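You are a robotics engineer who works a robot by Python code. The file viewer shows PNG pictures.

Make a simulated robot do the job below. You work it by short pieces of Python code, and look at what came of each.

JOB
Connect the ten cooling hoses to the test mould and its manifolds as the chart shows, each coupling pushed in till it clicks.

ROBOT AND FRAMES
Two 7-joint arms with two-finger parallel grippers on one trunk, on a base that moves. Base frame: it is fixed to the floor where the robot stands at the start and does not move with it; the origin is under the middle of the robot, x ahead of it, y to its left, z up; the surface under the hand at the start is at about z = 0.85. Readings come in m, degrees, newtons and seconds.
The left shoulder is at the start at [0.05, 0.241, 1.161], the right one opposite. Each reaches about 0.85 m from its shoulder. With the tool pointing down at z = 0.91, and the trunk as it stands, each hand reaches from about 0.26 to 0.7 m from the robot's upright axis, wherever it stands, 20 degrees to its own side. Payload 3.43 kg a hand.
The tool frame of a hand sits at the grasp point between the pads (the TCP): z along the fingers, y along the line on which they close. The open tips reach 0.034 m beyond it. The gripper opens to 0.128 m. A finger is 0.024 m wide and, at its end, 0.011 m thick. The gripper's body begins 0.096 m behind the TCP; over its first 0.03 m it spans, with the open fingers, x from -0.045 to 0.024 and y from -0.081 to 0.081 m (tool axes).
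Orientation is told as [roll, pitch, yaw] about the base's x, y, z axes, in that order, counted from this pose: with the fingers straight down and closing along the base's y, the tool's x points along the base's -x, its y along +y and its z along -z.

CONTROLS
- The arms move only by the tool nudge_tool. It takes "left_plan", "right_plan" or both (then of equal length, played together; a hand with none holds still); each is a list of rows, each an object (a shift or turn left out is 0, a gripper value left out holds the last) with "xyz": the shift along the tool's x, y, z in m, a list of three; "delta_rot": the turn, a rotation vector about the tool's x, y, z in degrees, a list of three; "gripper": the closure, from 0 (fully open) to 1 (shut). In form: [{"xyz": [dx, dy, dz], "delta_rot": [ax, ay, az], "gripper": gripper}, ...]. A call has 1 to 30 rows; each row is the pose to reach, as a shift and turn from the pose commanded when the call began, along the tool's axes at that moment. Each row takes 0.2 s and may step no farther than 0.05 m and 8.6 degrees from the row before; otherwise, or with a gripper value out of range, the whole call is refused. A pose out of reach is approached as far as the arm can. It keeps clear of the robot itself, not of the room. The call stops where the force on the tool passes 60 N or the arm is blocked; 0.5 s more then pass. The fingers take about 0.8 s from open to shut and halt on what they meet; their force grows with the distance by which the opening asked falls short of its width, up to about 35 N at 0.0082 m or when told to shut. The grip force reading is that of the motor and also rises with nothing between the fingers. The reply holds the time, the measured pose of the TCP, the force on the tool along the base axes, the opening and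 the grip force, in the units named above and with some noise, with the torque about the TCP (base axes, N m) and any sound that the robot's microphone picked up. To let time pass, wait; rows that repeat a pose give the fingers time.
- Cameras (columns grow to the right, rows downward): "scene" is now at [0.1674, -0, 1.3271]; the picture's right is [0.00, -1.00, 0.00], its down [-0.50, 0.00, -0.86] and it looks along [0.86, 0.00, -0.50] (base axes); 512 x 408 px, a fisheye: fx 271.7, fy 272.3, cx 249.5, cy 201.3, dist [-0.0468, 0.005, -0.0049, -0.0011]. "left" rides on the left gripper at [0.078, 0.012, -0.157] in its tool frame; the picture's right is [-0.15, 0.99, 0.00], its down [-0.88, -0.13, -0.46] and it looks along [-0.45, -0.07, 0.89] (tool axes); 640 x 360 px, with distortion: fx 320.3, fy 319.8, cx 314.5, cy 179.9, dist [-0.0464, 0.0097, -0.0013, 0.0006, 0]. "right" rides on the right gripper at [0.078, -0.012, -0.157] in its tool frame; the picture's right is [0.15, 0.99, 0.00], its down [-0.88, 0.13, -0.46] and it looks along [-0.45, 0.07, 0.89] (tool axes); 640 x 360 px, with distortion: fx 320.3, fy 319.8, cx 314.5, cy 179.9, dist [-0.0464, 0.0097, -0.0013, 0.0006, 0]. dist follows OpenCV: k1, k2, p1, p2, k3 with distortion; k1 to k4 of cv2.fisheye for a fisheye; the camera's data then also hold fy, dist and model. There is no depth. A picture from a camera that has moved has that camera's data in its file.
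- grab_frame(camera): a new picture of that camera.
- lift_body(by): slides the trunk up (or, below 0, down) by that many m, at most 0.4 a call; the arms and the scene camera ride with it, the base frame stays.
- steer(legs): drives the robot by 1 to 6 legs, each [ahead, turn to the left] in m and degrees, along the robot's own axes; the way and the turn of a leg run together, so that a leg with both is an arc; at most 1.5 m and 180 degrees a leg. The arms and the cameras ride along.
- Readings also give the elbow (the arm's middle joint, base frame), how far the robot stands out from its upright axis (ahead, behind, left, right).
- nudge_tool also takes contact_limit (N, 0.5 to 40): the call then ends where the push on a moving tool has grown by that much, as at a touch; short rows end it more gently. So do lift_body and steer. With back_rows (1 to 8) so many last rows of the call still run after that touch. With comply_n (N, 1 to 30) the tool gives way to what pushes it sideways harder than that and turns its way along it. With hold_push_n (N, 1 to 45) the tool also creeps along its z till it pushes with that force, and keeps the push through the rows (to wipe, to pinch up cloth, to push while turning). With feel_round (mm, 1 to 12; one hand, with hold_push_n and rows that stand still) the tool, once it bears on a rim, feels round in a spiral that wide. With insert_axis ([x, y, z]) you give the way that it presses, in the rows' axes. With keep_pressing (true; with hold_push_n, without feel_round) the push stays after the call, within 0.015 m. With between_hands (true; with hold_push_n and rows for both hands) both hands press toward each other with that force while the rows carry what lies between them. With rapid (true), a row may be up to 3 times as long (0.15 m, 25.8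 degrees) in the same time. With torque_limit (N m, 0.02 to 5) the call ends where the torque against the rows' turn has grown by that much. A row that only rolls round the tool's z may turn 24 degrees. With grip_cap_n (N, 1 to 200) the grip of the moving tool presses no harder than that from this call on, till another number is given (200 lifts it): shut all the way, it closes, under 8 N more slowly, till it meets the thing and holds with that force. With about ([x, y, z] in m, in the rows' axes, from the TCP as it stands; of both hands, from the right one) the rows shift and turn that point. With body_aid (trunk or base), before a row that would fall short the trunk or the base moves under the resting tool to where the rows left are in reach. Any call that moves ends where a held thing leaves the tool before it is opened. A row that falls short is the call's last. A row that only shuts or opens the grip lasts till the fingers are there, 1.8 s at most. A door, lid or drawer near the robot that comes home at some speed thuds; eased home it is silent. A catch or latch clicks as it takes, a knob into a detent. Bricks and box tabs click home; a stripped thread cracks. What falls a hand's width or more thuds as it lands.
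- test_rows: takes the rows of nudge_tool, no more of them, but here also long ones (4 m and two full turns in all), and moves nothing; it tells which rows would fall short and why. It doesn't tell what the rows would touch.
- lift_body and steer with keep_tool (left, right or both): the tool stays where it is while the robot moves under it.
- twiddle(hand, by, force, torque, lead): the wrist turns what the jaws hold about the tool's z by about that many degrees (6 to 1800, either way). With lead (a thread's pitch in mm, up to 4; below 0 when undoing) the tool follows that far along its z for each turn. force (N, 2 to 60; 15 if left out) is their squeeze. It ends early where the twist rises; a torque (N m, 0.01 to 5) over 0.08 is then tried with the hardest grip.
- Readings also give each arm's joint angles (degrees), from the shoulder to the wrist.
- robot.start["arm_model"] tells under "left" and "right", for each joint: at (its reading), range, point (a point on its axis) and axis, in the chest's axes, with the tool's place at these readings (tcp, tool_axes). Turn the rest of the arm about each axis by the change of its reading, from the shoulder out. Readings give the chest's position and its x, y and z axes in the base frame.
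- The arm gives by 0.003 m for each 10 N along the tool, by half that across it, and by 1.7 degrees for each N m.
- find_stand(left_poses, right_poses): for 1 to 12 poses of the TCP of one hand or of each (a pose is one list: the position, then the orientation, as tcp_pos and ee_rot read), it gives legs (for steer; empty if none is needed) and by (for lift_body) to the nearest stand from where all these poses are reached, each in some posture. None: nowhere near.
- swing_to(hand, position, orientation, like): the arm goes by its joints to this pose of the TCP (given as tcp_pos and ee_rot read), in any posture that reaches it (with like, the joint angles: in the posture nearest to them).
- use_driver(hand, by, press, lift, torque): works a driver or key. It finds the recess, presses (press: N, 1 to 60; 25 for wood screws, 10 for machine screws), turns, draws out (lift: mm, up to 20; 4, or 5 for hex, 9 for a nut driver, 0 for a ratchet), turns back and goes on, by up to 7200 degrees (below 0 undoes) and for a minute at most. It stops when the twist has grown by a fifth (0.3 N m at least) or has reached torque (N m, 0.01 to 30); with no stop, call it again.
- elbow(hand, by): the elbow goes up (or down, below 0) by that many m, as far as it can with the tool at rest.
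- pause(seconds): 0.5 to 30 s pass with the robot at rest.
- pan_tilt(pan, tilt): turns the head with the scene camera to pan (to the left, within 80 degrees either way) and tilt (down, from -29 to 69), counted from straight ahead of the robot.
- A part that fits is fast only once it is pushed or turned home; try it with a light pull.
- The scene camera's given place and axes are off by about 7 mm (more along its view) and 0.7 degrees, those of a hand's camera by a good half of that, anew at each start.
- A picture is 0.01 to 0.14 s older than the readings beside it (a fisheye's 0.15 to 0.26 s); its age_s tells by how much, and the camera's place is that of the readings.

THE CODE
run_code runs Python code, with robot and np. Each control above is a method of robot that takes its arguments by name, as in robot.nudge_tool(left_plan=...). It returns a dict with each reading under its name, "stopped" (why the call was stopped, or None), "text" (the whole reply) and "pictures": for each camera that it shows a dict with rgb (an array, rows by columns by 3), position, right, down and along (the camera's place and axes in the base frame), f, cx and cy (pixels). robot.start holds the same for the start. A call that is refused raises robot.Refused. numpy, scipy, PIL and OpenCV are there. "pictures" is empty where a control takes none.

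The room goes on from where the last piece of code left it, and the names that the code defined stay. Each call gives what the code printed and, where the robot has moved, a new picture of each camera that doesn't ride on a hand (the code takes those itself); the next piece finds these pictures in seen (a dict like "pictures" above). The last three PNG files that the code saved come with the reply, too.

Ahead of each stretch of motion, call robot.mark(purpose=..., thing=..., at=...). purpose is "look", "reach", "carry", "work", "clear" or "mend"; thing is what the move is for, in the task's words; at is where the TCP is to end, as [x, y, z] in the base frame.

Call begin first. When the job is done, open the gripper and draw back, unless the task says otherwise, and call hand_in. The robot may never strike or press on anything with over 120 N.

Request:
begin()

```text
The code runs in /workdir/runs/start0.
time: 0.0
left_tcp_pos: [0.2061, 0.3114, 1.3071]
left_ee_rot: [0.0, 0.1, -0.1]
left_ft_force: [-0.6, -0.8, 0.3]
left_torque: [-0.02, -0.03, 0.0]
left_finger_gap: 0.128
left_finger_force: 0.0
left_joint angles: [23.6, 142.7, 21.9, 101.3, -23.8, 115.2, -153.1]
left_elbow: [-0.0342, 0.4218, 1.3989]
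right_tcp_pos: [0.3031, 0.0252, 1.2566]
right_ee_rot: [0.0, -0.1, 0.0]
right_ft_force: [0.2, 0.0, -0.5]
right_torque: [0.03, -0.03, -0.02]
right_finger_gap: 0.1278
right_finger_force: 0.1
right_joint angles: [127.0, 3.5, -69.0, 79.3, -54.0, 115.2, -88.7]
right_elbow: [0.292, -0.2415, 1.3542]
trunk travel left (down, up): [-0.332, 0.069]
robot x, y, heading: [0.0017, 0.0006, -0.1]
stands out: [0.364, 0.28, 0.495, 0.306]
chest position: [0.0007, 0.0011, 1.1599]
chest axes: [[1.0, 0.0, 0.0], [0.0, 1.0, 0.0], [0.0, 0.0, 1.0]]
head pan, tilt: [0.0, 30.2]
at 0 s; pictures: scene
```

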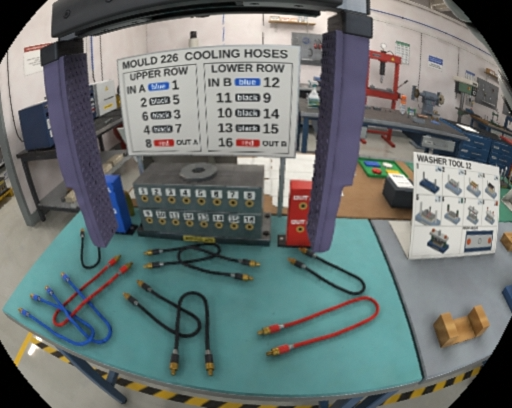

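```python
import cv2, json
from PIL import Image
print(robot.start.keys())
print({k:v for k,v in robot.start.items() if k not in ('pictures','text')})
p=robot.start['pictures']['scene']
print({k:v for k,v in p.items() if k!='rgb'})
def save(p,name,s=2,crop=None):
    im=p['rgb'] if isinstance(p,dict) else p
    if crop: im=im[crop[1]:crop[3],crop[0]:crop[2]]
    im=cv2.resize(im,None,fx=s,fy=s,interpolation=cv2.INTER_CUBIC)
    Image.fromarray(im).save(name)
save(p,'s0.png',3)
r=robot.grab_frame(camera='left'); print(r['text']); save(r['pictures']['left'],'l0.png',2)
r=robot.grab_frame(camera='right'); save(r['pictures']['right'],'r0.png',2)
```

```text
dict_keys(['stopped', 'text', 'time', 'left_tcp_pos', 'left_ee_rot', 'left_ft_force', 'left_torque', 'left_finger_gap', 'left_finger_force', 'left_joint angles', 'left_elbow', 'right_tcp_pos', 'right_ee_rot', 'right_ft_force', 'right_torque', 'right_finger_gap', 'right_finger_force', 'right_joint angles', 'right_elbow', 'trunk travel left (down, up)', 'robot x, y, heading', 'stands out', 'chest position', 'chest axes', 'head pan, tilt', 'pictures', 'arm_model'])
{'stopped': None, 'time': 0.0, 'left_tcp_pos': [0.2061, 0.3114, 1.3071], 'left_ee_rot': [0.0, 0.1, -0.1], 'left_ft_force': [-0.6, -0.8, 0.3], 'left_torque': [-0.02, -0.03, 0.0], 'left_finger_gap': 0.128, 'left_finger_force': 0.0, 'left_joint angles': [23.6, 142.7, 21.9, 101.3, -23.8, 115.2, -153.1], 'left_elbow': [-0.0342, 0.4218, 1.3989], 'right_tcp_pos': [0.3031, 0.0252, 1.2566], 'right_ee_rot': [0.0, -0.1, 0.0], 'right_ft_force': [0.2, 0.0, -0.5], 'right_torque': [0.03, -0.03, -0.02], 'right_finger_gap': 0.1278, 'right_finger_force': 0.1, 'right_joint angles': [127.0, 3.5, -69.0, 79.3, -54.0, 115.2, -88.7], 'right_elbow': [0.292, -0.2415, 1.3542], 'trunk travel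 left (down, up)': [-0.332, 0.069], 'robot x, y, heading': [0.0017, 0.0006, -0.1], 'stands out': [0.364, 0.28, 0.495, 0.306], 'chest position': [0.0007, 0.0011, 1.1599], 'chest axes': [[1.0, 0.0, 0.0], [0.0, 1.0, 0.0], [0.0, 0.0, 1.0]], 'head pan, tilt': [0.0, 30.2], 'arm_model': {'left': {'at': [23.64, 142.7, 21.87, 101.27, -23.84, 115.16, -153.13], 'range': [[-66.0, 170.0], [-23.0, 147.0], [-147.0, 147.0], [2.0, 144.0], [-164.0, 164.0], [-115.0, 115.0], [-172.0, 172.0]], 'point': [[0.05, 0.1768, 0.0], [0.05, 0.2412, 0.0], [0.0203, 0.2975, 0.0678], [-0.0337, 0.4231, 0.2375], [0.0405, 0.3945, 0.2949], [0.2052, 0.3111, 0.3816], [0.2052, 0.3111, 0.3266]], 'axis': [[0.0, -1.0, 0.0], [0.9161, 0.0, 0.401], [0.319, -0.606, -0.7288], [0.5667, 0.7383, -0.3658], [-0.8074, 0.409, -0.4253], [0.4519, 0.892, -0.0001], [-0.0001, 0.0001, 1.0]], 'slides': [False, False, False, False, False, False, False], 'tcp': [0.2053, 0.3111, 0.1456], 'tool_axes': [[-1.0, 0.0, -0.0001], [0.0, 1.0, -0.0001], [0.0001, -0.0001, -1.0]]}, 'right': {'at': [127.05, 3.48, -69.02, 79.34, -54.0, 115.16, -88.73], 'range': [[-66.0, 170.0], [-23.0, 147.0], [-147.0, 147.0], [2.0, 144.0], [-164.0, 164.0], [-115.0, 115.0], [-172.0, 172.0]], 'point': [[0.05, -0.1767, 0.0], [0.05, -0.2411, 0.0], [0.1241, -0.2468, 0.0559], [0.2935, -0.2413, 0.1928], [0.3079, -0.1591, 0.2443], [0.3038, 0.0254, 0.3312], [0.3038, 0.0255, 0.2762]], 'axis': [[0.0, -1.0, 0.0], [0.6025, 0.0, -0.7981], [0.7966, -0.0607, 0.6014], [-0.5799, -0.3574, 0.7321], [-0.0202, 0.9047, 0.4257], [-0.9997, -0.0224, 0.0001], [-0.0001, 0.0005, -1.0]], 'slides': [False, False, False, False, False, False, False], 'tcp': [0.3037, 0.0255, 0.0952], 'tool_axes': [[-1.0, -0.0002, 0.0001], [-0.0002, 1.0, 0.0005], [-0.0001, 0.0005, -1.0]]}}}
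{'position': array([ 0.1674, -0.    ,  1.3271]), 'right': array([ 0., -1.,  0.]), 'down': array([-0.5023,  0.    , -0.8647]), 'along': array([ 0.8647,  0.    , -0.5023]), 'f': 271.7, 'cx': 249.5, 'cy': 201.3, 'fy': 272.3, 'dist': array([-0.0468,  0.005 , -0.0049, -0.0011]), 'model': 'fisheye', 'age_s': 0.237}
taken
at 0 s; pictures: s0.png, l0.png, r0.png
```

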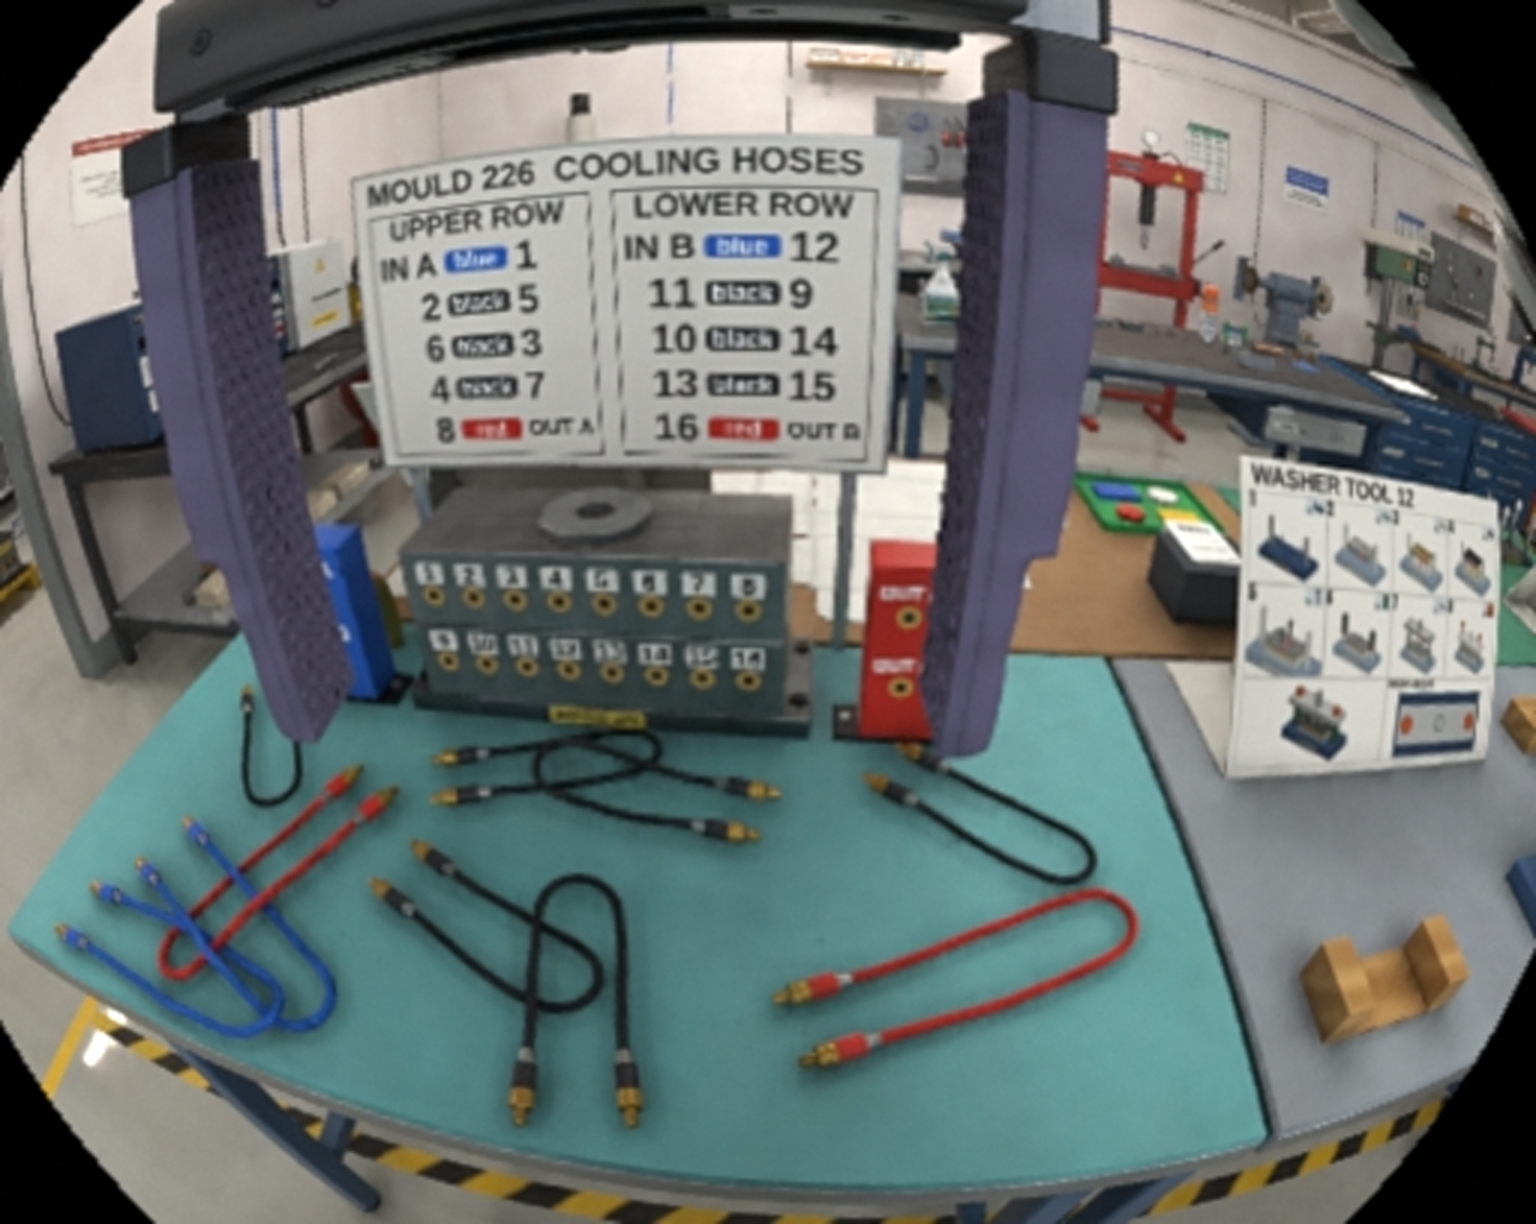

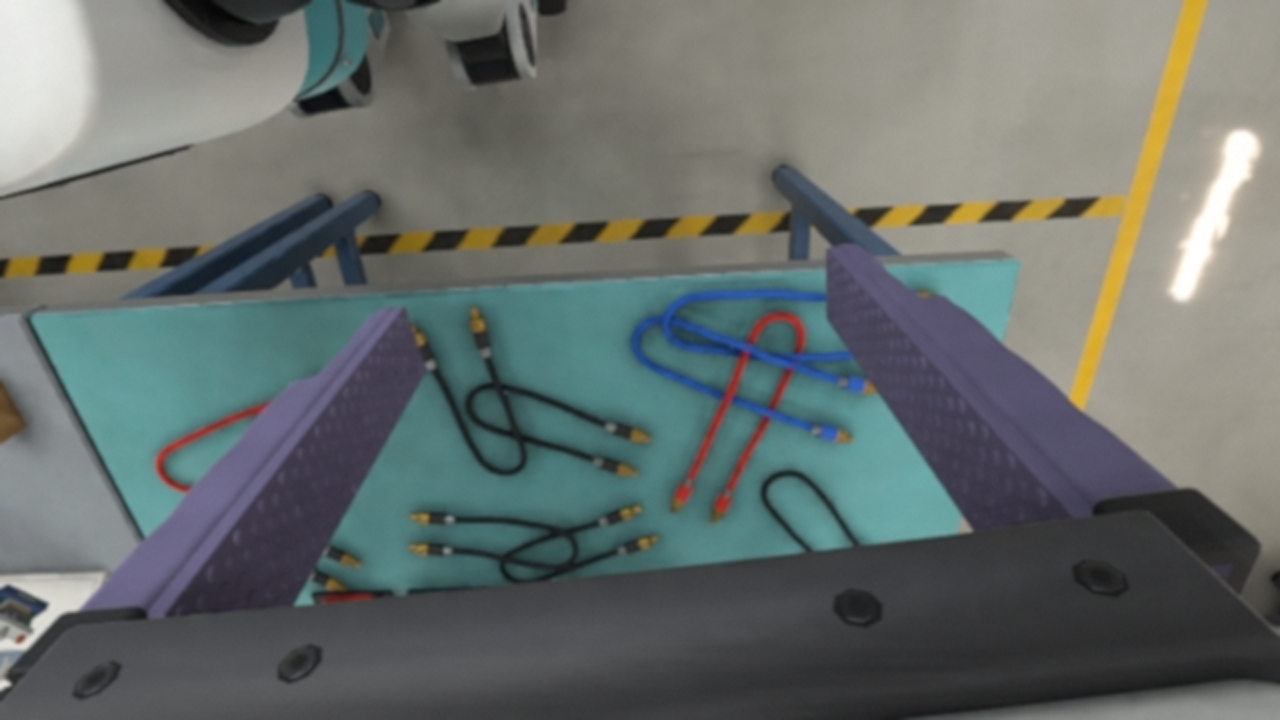

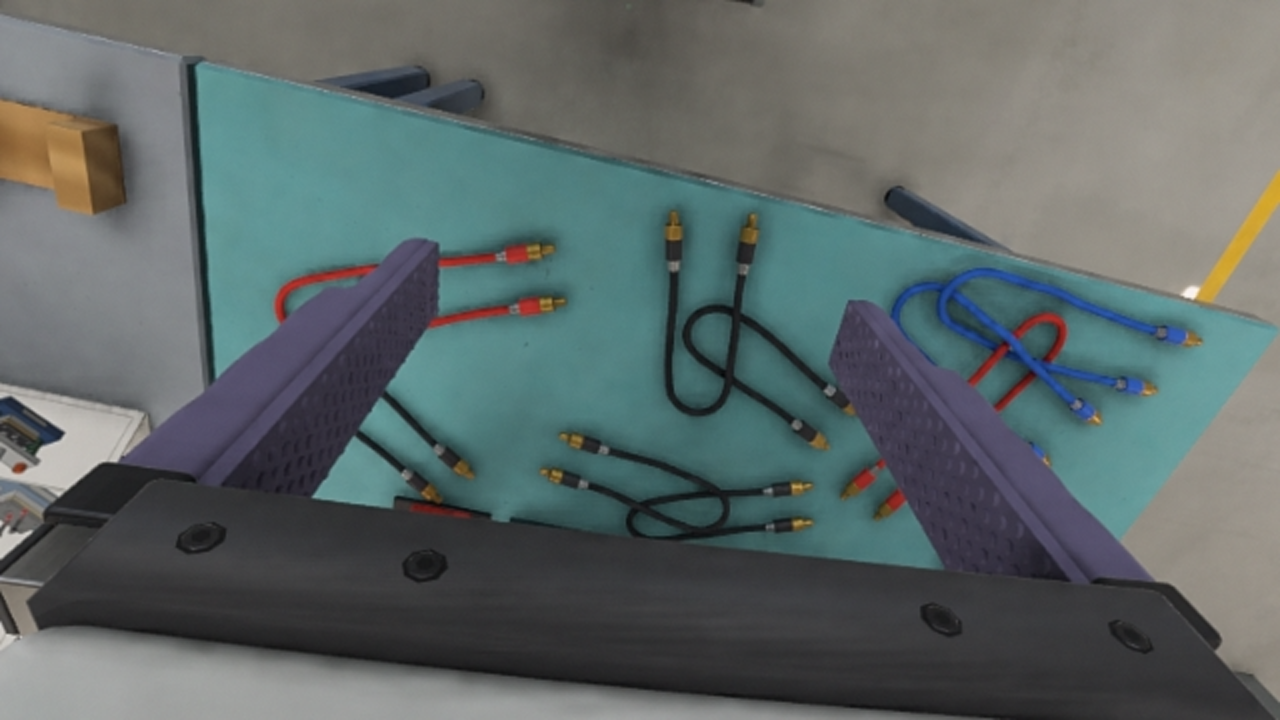

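```python
from scipy.spatial.transform import Rotation as Rot
from scipy.optimize import least_squares
np.set_printoptions(precision=4,suppress=True,linewidth=160)
def Kmat(p): return np.array([[p['f'],0,p['cx']],[0,p['fy'],p['cy']],[0,0,1.]])
def Rcam(p): return np.stack([p['right'],p['down'],p['along']],1)
def rays(p,uv):
    uv=np.array(uv,float).reshape(-1,1,2)
    if p.get('model')=='fisheye': n=cv2.fisheye.undistortPoints(uv,Kmat(p),np.array(p['dist'],float))
    else: n=cv2.undistortPointsIter(uv,Kmat(p),np.array(p['dist'],float),None,None,(3,50,1e-9))
    n=n.reshape(-1,2); d=np.c_[n,np.ones(len(n))]@Rcam(p).T
    return d/np.linalg.norm(d,axis=1,keepdims=True)
def proj(p,X):
    X=np.array(X,float).reshape(-1,3); c=(X-p['position'])@Rcam(p)
    if p.get('model')=='fisheye': u,_=cv2.fisheye.projectPoints(c.reshape(-1,1,3),np.zeros(3),np.zeros(3),Kmat(p),np.array(p['dist'],float))
    else: u,_=cv2.projectPoints(c.reshape(-1,1,3),np.zeros(3),np.zeros(3),Kmat(p),np.array(p['dist'],float))
    return u.reshape(-1,2)
def onplane(p,uv,z=0.85,ax=2):
    d=rays(p,uv); t=(z-p['position'][ax])/d[:,ax]; return p['position']+d*t[:,None]
def tri(obs):
    A=np.zeros((3,3));b=np.zeros(3)
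    for p,uv in obs:
        d=rays(p,uv)[0];M=np.eye(3)-np.outer(d,d);A+=M;b+=M@p['position']
    X=np.linalg.solve(A,b)
    return X,[np.round(proj(p,X)[0]-np.array(uv),1).tolist() for p,uv in obs]
def grab(c): return robot.grab_frame(camera=c)['pictures'][c]
S0=grab('scene');L0=grab('left');R0=grab('right')
print({k:v for k,v in L0.items() if k!='rgb'});print({k:v for k,v in R0.items() if k!='rgb'})
def px(u,v,s): return ((u+0.5)/s-0.5,(v+0.5)/s-0.5)
print(tri([(S0,px(520,1122,3)),(R0,px(753,213,2)),(L0,px(476,310,2))]))
print(tri([(S0,px(780,793,3)),(R0,px(540,472,2)),(L0,px(410,550,2))]))
print(tri([(S0,px(432,799,3)),(R0,px(813,487,2)),(L0,px(642,509,2))]))
print(tri([(S0,px(775,999,3)),(R0,px(566,301,2))]))
print(tri([(S0,px(57,928,3)),(R0,px(1203,342,2))]))
print(tri([(S0,px(1268,1140,3)),(R0,px(198,62,2)),(L0,px(33,315,2))]))
def ortho(p,z=0.858,x0=0.25,x1=0.95,y0=-0.5,y1=0.8,res=0.001):
    xs=np.arange(x1,x0,-res);ys=np.arange(y1,y0,-res)
    Y,X=np.meshgrid(ys,xs);P=np.c_[X.ravel(),Y.ravel(),np.full(X.size,z)]
    u=proj(p,P).astype(np.float32)
    c=(P-p['position'])@Rcam(p)
    bad=(c[:,2]<0.01)
    if p.get('model')!='fisheye': bad|=(np.hypot(c[:,0],c[:,1])>1.5*c[:,2])
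    u[bad]=-10
    im=cv2.remap(p['rgb'],u[:,0].reshape(X.shape),u[:,1].reshape(X.shape),cv2.INTER_CUBIC)
    im=np.ascontiguousarray(im)
    st=0.1 if (y1-y0)>0.5 else 0.05
    for x in np.arange(np.ceil(x0/st)*st,x1,st):
        r=int(round((x1-x)/res));cv2.line(im,(0,r),(12,r),(255,255,0),1);cv2.putText(im,'%.2f'%x,(14,r+4),0,0.45,(255,255,0),1)
        for y in np.arange(np.ceil(y0/st)*st,y1,st):
            cc=int(round((y1-y)/res));cv2.drawMarker(im,(cc,r),(255,255,0),cv2.MARKER_CROSS,6,1)
    for y in np.arange(np.ceil(y0/st)*st,y1,st):
        cc=int(round((y1-y)/res));cv2.putText(im,'%.2f'%y,(cc-15,14),0,0.45,(255,255,0),1)
    return im
Image.fromarray(ortho(S0)).save('o_s.png');Image.fromarray(ortho(R0)).save('o_r.png');Image.fromarray(ortho(L0)).save('o_l.png')
```

```text
{'position': array([0.1277, 0.323 , 1.4634]), 'right': array([ 0.1475,  0.989 , -0.0004]), 'down': array([ 0.8807, -0.1311,  0.4552]), 'along': array([ 0.4502, -0.0675, -0.8904]), 'f': 320.3, 'cx': 314.5, 'cy': 179.9, 'fy': 319.8, 'dist': array([-0.0464,  0.0097, -0.0013,  0.0006,  0.    ]), 'model': 'radial', 'age_s': 0.021}
{'position': array([0.2261, 0.0142, 1.4134]), 'right': array([-0.1471,  0.9891,  0.0004]), 'down': array([0.8805, 0.1309, 0.4557]), 'along': array([ 0.4507,  0.0673, -0.8901]), 'f': 320.3, 'cx': 314.5, 'cy': 179.9, 'fy': 319.8, 'dist': array([-0.0464,  0.0097, -0.0013,  0.0006,  0.    ]), 'model': 'radial', 'age_s': 0.017}
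(array([0.3462, 0.1356, 0.8758]), [[-1.3, 0.4], [-1.4, 0.9], [-0.2, -0.2]])
(array([ 0.634 , -0.0206,  0.8865]), [[-1.4, -0.1], [-1.7, 0.2], [0.0, -0.5]])
(array([0.6178, 0.264 , 0.88  ]), [[-1.3, 0.5], [-1.5, 0.6], [-0.1, 0.1]])
(array([ 0.4466, -0.0133,  0.878 ]), [[-1.5, 0.1], [-1.6, -0.1]])
(array([0.4019, 0.5931, 0.8736]), [[-1.5, 0.0], [-3.2, 0.8]])
(array([ 0.2849, -0.3172,  0.8794]), [[-1.1, -0.3], [-2.6, -3.4], [1.4, 1.1]])
at 0 s; pictures: o_s.png, o_r.png, o_l.png
```

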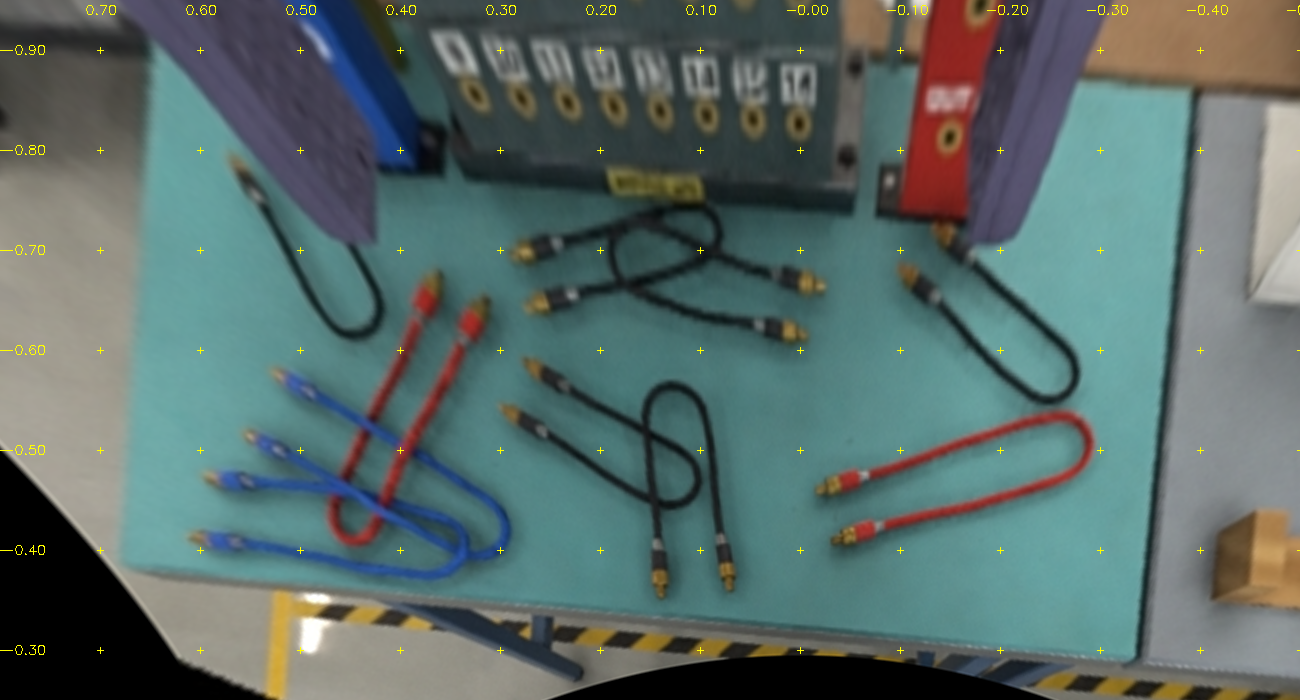

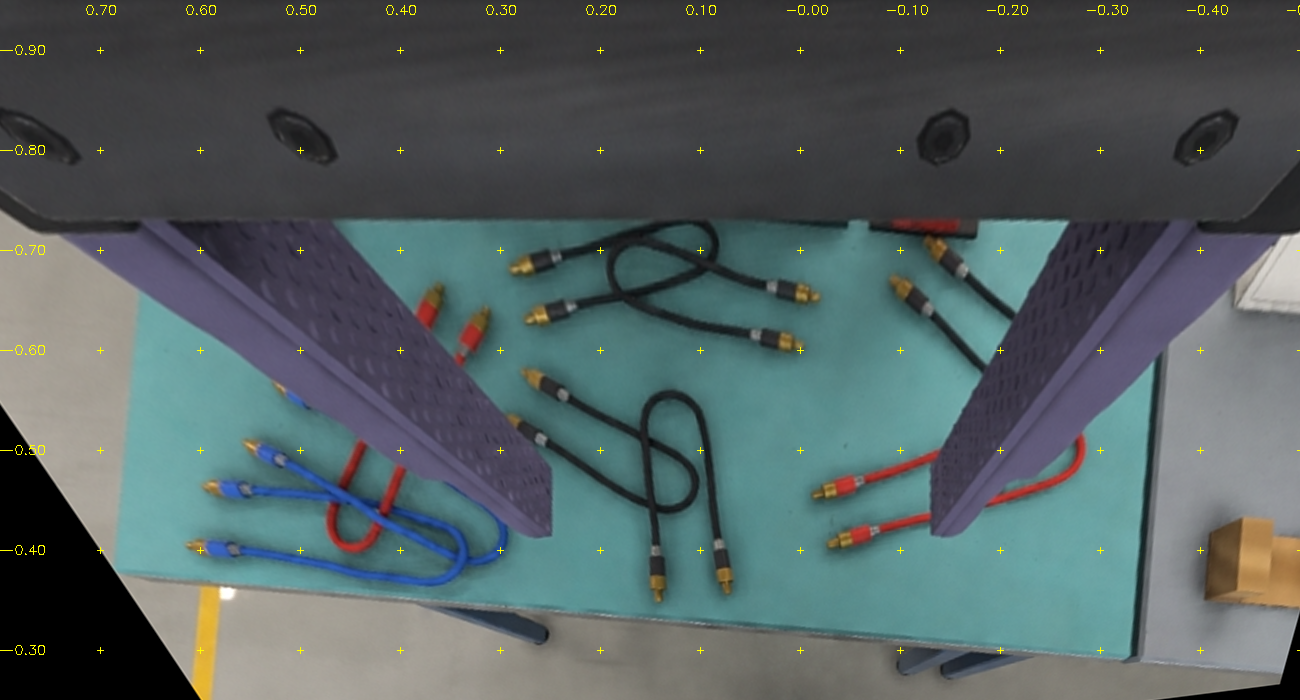

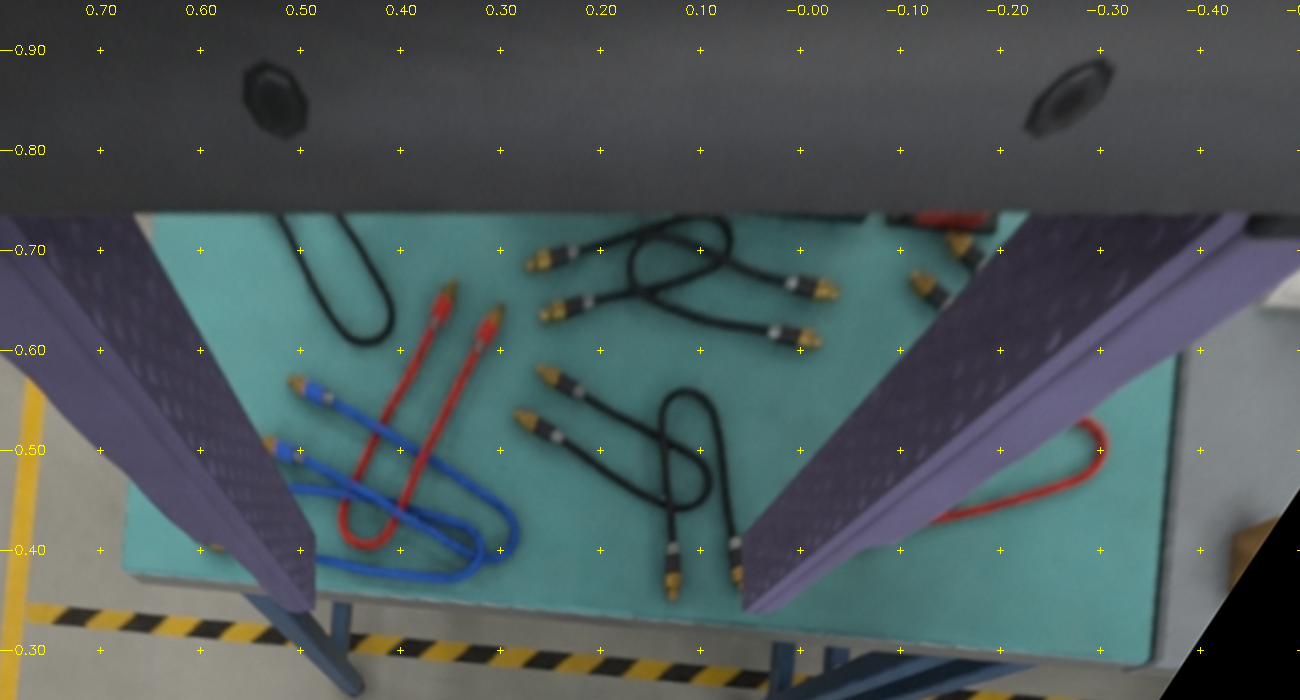

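```python
def grabn(c,n=5):
    ps=[grab(c) for _ in range(n)]
    p=dict(ps[0]);p['rgb']=np.mean([q['rgb'].astype(float) for q in ps],0).round().astype(np.uint8)
    p['position']=np.mean([q['position'] for q in ps],0)
    R=Rot.from_matrix([Rcam(q) for q in ps]).mean().as_matrix()
    p['right'],p['down'],p['along']=R[:,0],R[:,1],R[:,2]
    p['sd']=np.std([q['position'] for q in ps],0)
    return p
S0=grabn('scene',8);L0=grabn('left',8);R0=grabn('right',8)
print(S0['sd'],L0['sd'],R0['sd'])
def gam(im,g=0.6): return (255*(im/255.)**g).astype(np.uint8)
save(gam(R0['rgb']),'a.png',4,(260,90,620,280))
save(gam(L0['rgb']),'b.png',5,(190,135,470,300))
save(S0,'c.png',7,(100,150,330,260))
```

```text
[0. 0. 0.] [0. 0. 0.] [0. 0. 0.]
at 0 s; pictures: a.png, b.png, c.png
```

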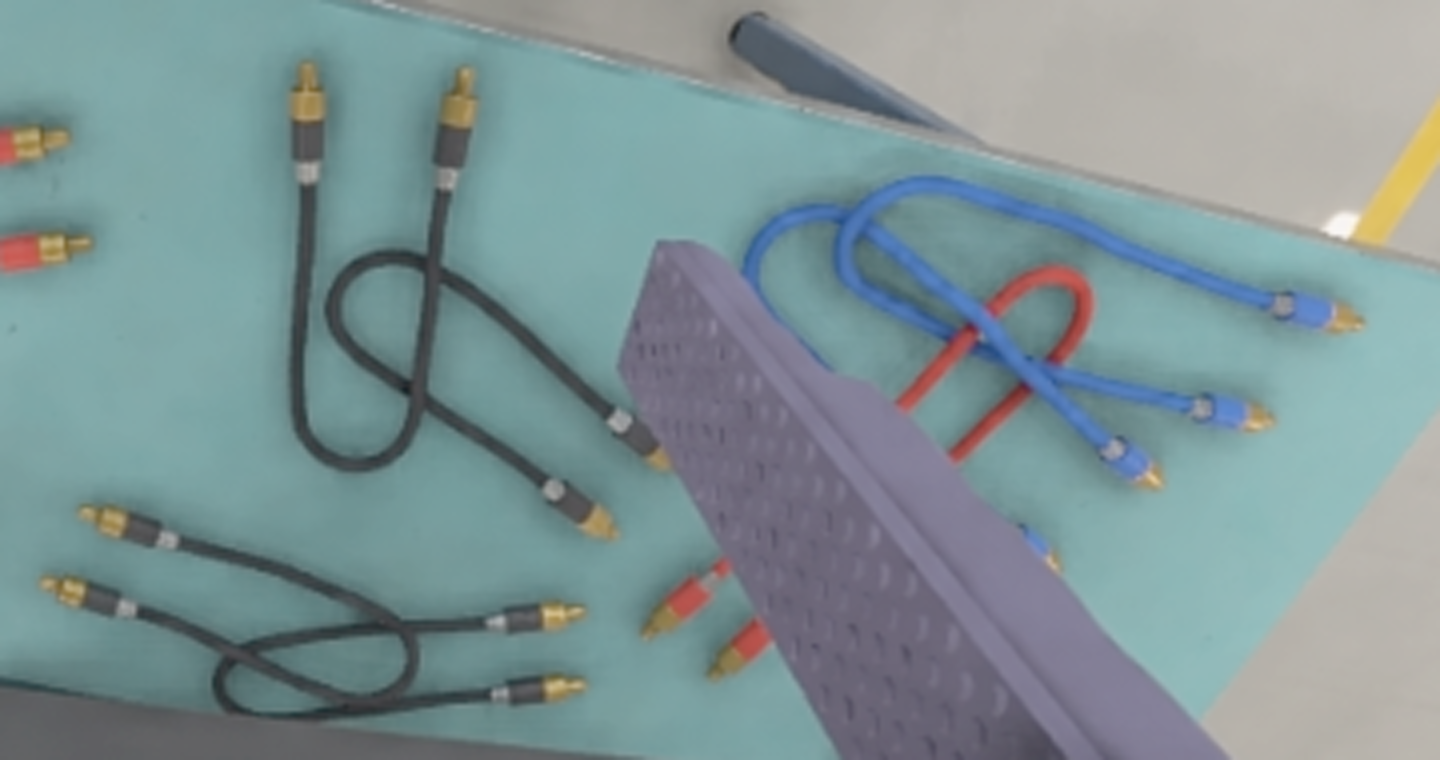

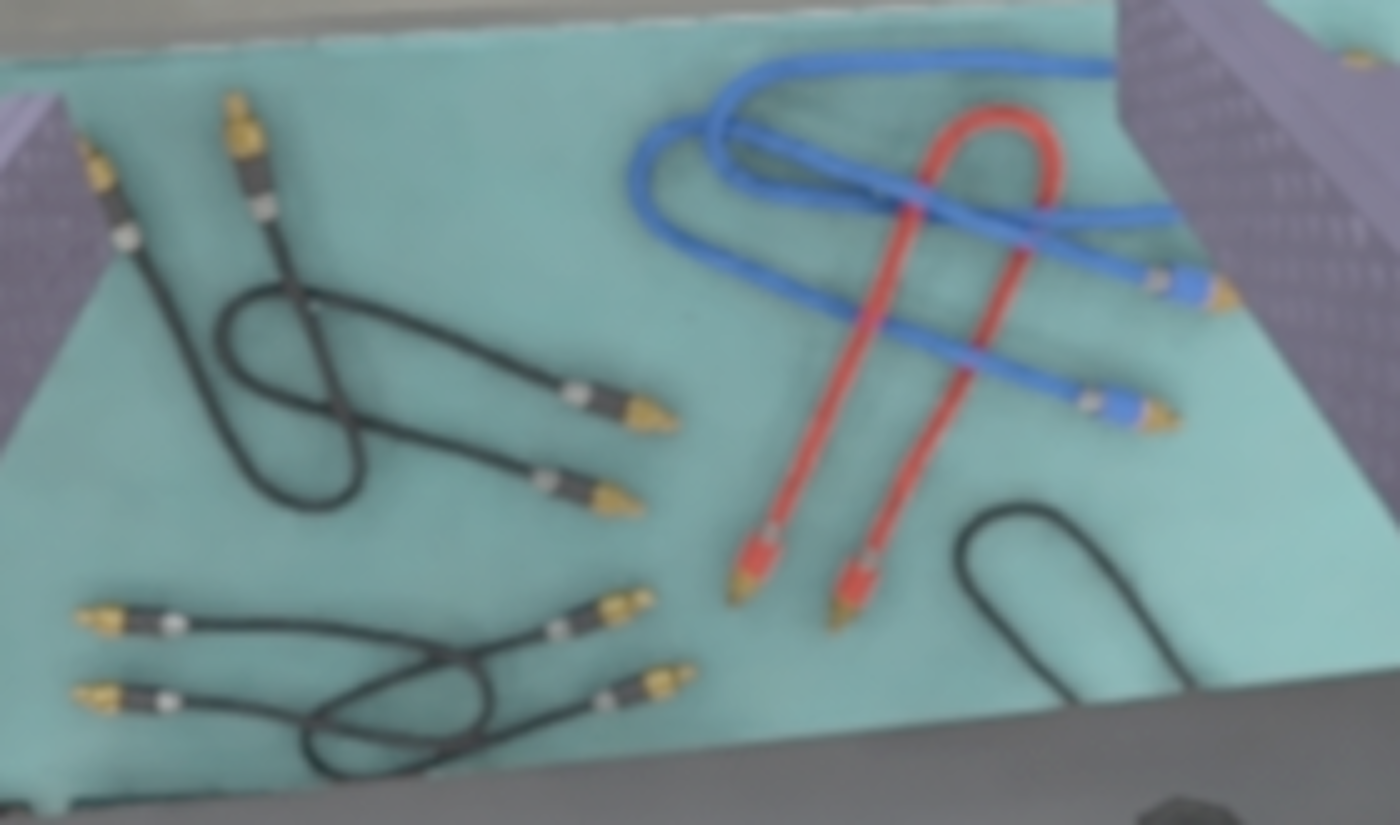

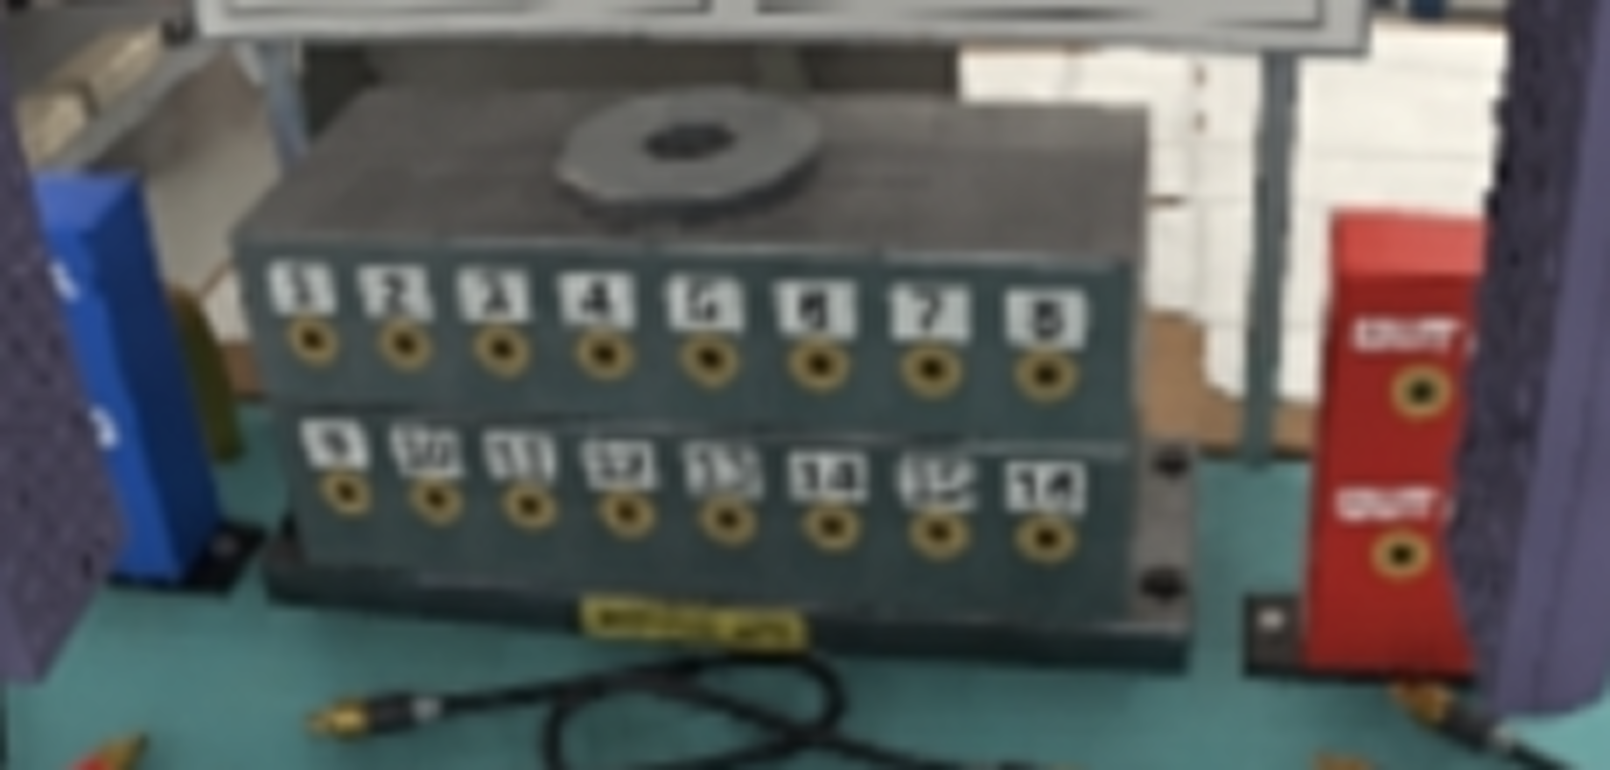

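```python
def cpx(u,v,s,c): return ((u+0.5)/s-0.5+c[0],(v+0.5)/s-0.5+c[1])
c=(100,150)
e=onplane(S0,[cpx(270,600,7,c),cpx(1187,668,7,c),cpx(1248,678,7,c),cpx(230,592,7,c)],0.868);print(e)
up=[(312,339),(405,343),(502,348),(605,353),(710,358),(819,363),(931,368),(1045,373),(1421,392)]
lo=[(345,491),(436,498),(530,505),(627,512),(728,519),(832,526),(939,532),(1046,538),(1401,554)]
yaw=np.radians(-5.0);fw=np.array([np.cos(yaw),np.sin(yaw),0]);lf=np.array([-fw[1],fw[0],0])
def onpl(p,uv,P0,n):
    d=rays(p,uv);t=((P0-p['position'])@n)/(d@n);return p['position']+d*t[:,None]
for row in (up,lo):
    X=onpl(S0,[cpx(u,v,7,c) for u,v in row],e[1]+0.008*fw,fw);print(np.c_[X,X@lf])
print(onpl(S0,[cpx(1140,262,7,c),cpx(235,235,7,c),cpx(1335,270,7,c)],e[1]+0.008*fw,fw))
AM=robot.start['arm_model']
R_REF=np.diag([-1.,1,-1])
def rpy2R(e): return Rot.from_euler('xyz',e,degrees=True).as_matrix()@R_REF
def R2rpy(R): return Rot.from_matrix(R@R_REF.T).as_euler('xyz',degrees=True)
def fk(h,q,full=False):
    m=AM[h];R=np.eye(3);t=np.zeros(3);pts=[];axs=[]
    for i in range(7):
        a=np.array(m['axis'][i]);a=a/np.linalg.norm(a);p=np.array(m['point'][i])
        pts.append(R@p+t);axs.append(R@a)
        th=np.radians(q[i]-m['at'][i]);K=np.array([[0,-a[2],a[1]],[a[2],0,-a[0]],[-a[1],a[0],0]])
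        Ri=np.eye(3)+np.sin(th)*K+(1-np.cos(th))*K@K
        t=R@(p-Ri@p)+t;R=R@Ri
    P=R@np.array(m['tcp'])+t;Rt=R@np.array(m['tool_axes']).T
    return (P,Rt,np.array(pts),np.array(axs)) if full else (P,Rt)
def ik(h,P,R,q0,it=60,mid=0.0):
    rg=np.array(AM[h]['range']);q=np.array(q0,float)
    for k in range(it):
        p,r,pts,axs=fk(h,q,True)
        e=np.r_[P-p,0.25*Rot.from_matrix(R@r.T).as_rotvec()]
        if np.linalg.norm(e)<2e-4 and (mid==0 or k>25): break
        J=np.r_[np.cross(axs,p-pts).T,0.25*axs.T]
        w=np.ones(7)
        for _ in range(3):
            Jw=J*w;Ji=Jw.T@np.linalg.inv(Jw@Jw.T+1e-4*np.eye(6));dq=Ji@e
            if mid and k<22:
                u=(q-rg.mean(1))/(rg[:,1]-rg[:,0])*2
                dq=dq+(np.diag(w)-Ji@Jw)@(-mid*u**5)
            bad=((q<=rg[:,0]+1e-6)&(dq<0))|((q>=rg[:,1]-1e-6)&(dq>0))
            if not bad.any(): break
            w[bad]=0
        dq=np.degrees(dq);dq*=min(1,20/max(1e-9,np.abs(dq).max()))
        q=np.clip(q+dq,rg[:,0],rg[:,1])
    return q,np.linalg.norm(e)
def toolR(yaw,tilt):
    # plug direction at heading yaw (deg); hand leaning back over the hose by tilt
    return Rot.from_euler('z',yaw,degrees=True).as_matrix()@Rot.from_euler('y',-tilt,degrees=True).as_matrix()@R_REF
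print(toolR(0,30),R2rpy(toolR(0,30)))
for h in AM:
    P,R,pts,axs=fk(h,AM[h]['at'],True);print(np.linalg.norm(pts[3]-pts[1]),np.linalg.norm(pts[5]-pts[3]))
    print(fk(h,[0,0,0,0,0,0,0],True)[2])
```

```text
[[ 0.7592  0.3275  0.868 ]
 [ 0.7268 -0.0523  0.868 ]
 [ 0.7204 -0.0751  0.868 ]
 [ 0.7635  0.3485  0.868 ]]
[[ 0.7641  0.282   0.9907  0.3475]
 [ 0.7605  0.2417  0.9908  0.3071]
 [ 0.757   0.2019  0.9906  0.2671]
 [ 0.7535  0.1613  0.9904  0.2264]
 [ 0.75    0.1216  0.9904  0.1865]
 [ 0.7465  0.0816  0.9903  0.1464]
 [ 0.743   0.0416  0.9903  0.1062]
 [ 0.7395  0.0016  0.9904  0.066 ]
 [ 0.728  -0.1297  0.9894 -0.0658]]
[[ 0.7641  0.2821  0.9209  0.3476]
 [ 0.7605  0.2414  0.9209  0.3067]
 [ 0.757   0.2012  0.9208  0.2664]
 [ 0.7535  0.1614  0.9206  0.2264]
 [ 0.75    0.1213  0.9203  0.1862]
 [ 0.7465  0.0813  0.92    0.146 ]
 [ 0.743   0.041   0.9201  0.1056]
 [ 0.7395  0.0013  0.9199  0.0657]
 [ 0.728  -0.1296  0.9198 -0.0657]]
[[ 0.7367 -0.0305  1.0353]
 [ 0.7662  0.307   1.0345]
 [ 0.731  -0.0961  1.0355]]
[[-0.866  0.     0.5  ]
 [ 0.     1.     0.   ]
 [-0.5    0.    -0.866]] [  0. -30.   0.]
0.31064376703870944 0.300636025785334
[[ 0.05    0.1768  0.    ]
 [ 0.05    0.2412  0.    ]
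 [ 0.05    0.2413 -0.093 ]
 [ 0.07    0.2412 -0.31  ]
 [ 0.05    0.2413 -0.406 ]
 [ 0.0501  0.2413 -0.61  ]
 [ 0.0501  0.2413 -0.665 ]]
0.3105867511662402 0.30064853234300015
[[ 0.05   -0.1767  0.    ]
 [ 0.05   -0.2411  0.    ]
 [ 0.05   -0.2412 -0.093 ]
 [ 0.07   -0.2412 -0.3099]
 [ 0.05   -0.2411 -0.4059]
 [ 0.0499 -0.2411 -0.6099]
 [ 0.0498 -0.2411 -0.6649]]
at 0 s; pictures: none, as the robot has not moved
```

```python
for uv in [(0,197),(100,172),(200,143),(280,110),(330,90),(365,60),(385,25),(530,75),(370,95)]:
    print(uv,onplane(L0,[px(*uv,2)],0.0,1), onplane(L0,[px(*uv,2)],0.05,2))
Image.fromarray(gam(ortho(R0,0.877,0.28,0.8,-0.35,0.7,0.0007),0.8)).save('o_r.png')
Image.fromarray(gam(ortho(L0,0.877,0.28,0.8,-0.35,0.7,0.0007),0.8)).save('o_l.png')
Image.fromarray(gam(ortho(S0,0.877,0.28,0.8,-0.35,0.7,0.0007),0.8)).save('o_s.png')
```

```text
(0, 197) [[0.1481 0.     1.1515]] [[ 0.2201 -1.1406  0.05  ]]
(100, 172) [[0.1489 0.     1.0829]] [[ 0.2066 -0.8769  0.05  ]]
(200, 143) [[0.1475 0.     0.981 ]] [[ 0.1856 -0.6233  0.05  ]]
(280, 110) [[0.1375 0.     0.8516]] [[ 0.1504 -0.4233  0.05  ]]
(330, 90) [[0.129  0.     0.7356]] [[ 0.1302 -0.3043  0.05  ]]
(365, 60) [[0.1034 0.     0.6127]] [[ 0.0872 -0.2137  0.05  ]]
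(385, 25) [[0.063  0.     0.5057]] [[ 0.0322 -0.1537  0.05  ]]
(530, 75) [[ 0.1886  0.     -0.6977]] [[0.1676 0.1117 0.05  ]]
(370, 95) [[0.1426 0.     0.6297]] [[ 0.153  -0.2246  0.05  ]]
at 0 s; pictures: o_r.png, o_l.png, o_s.png
```

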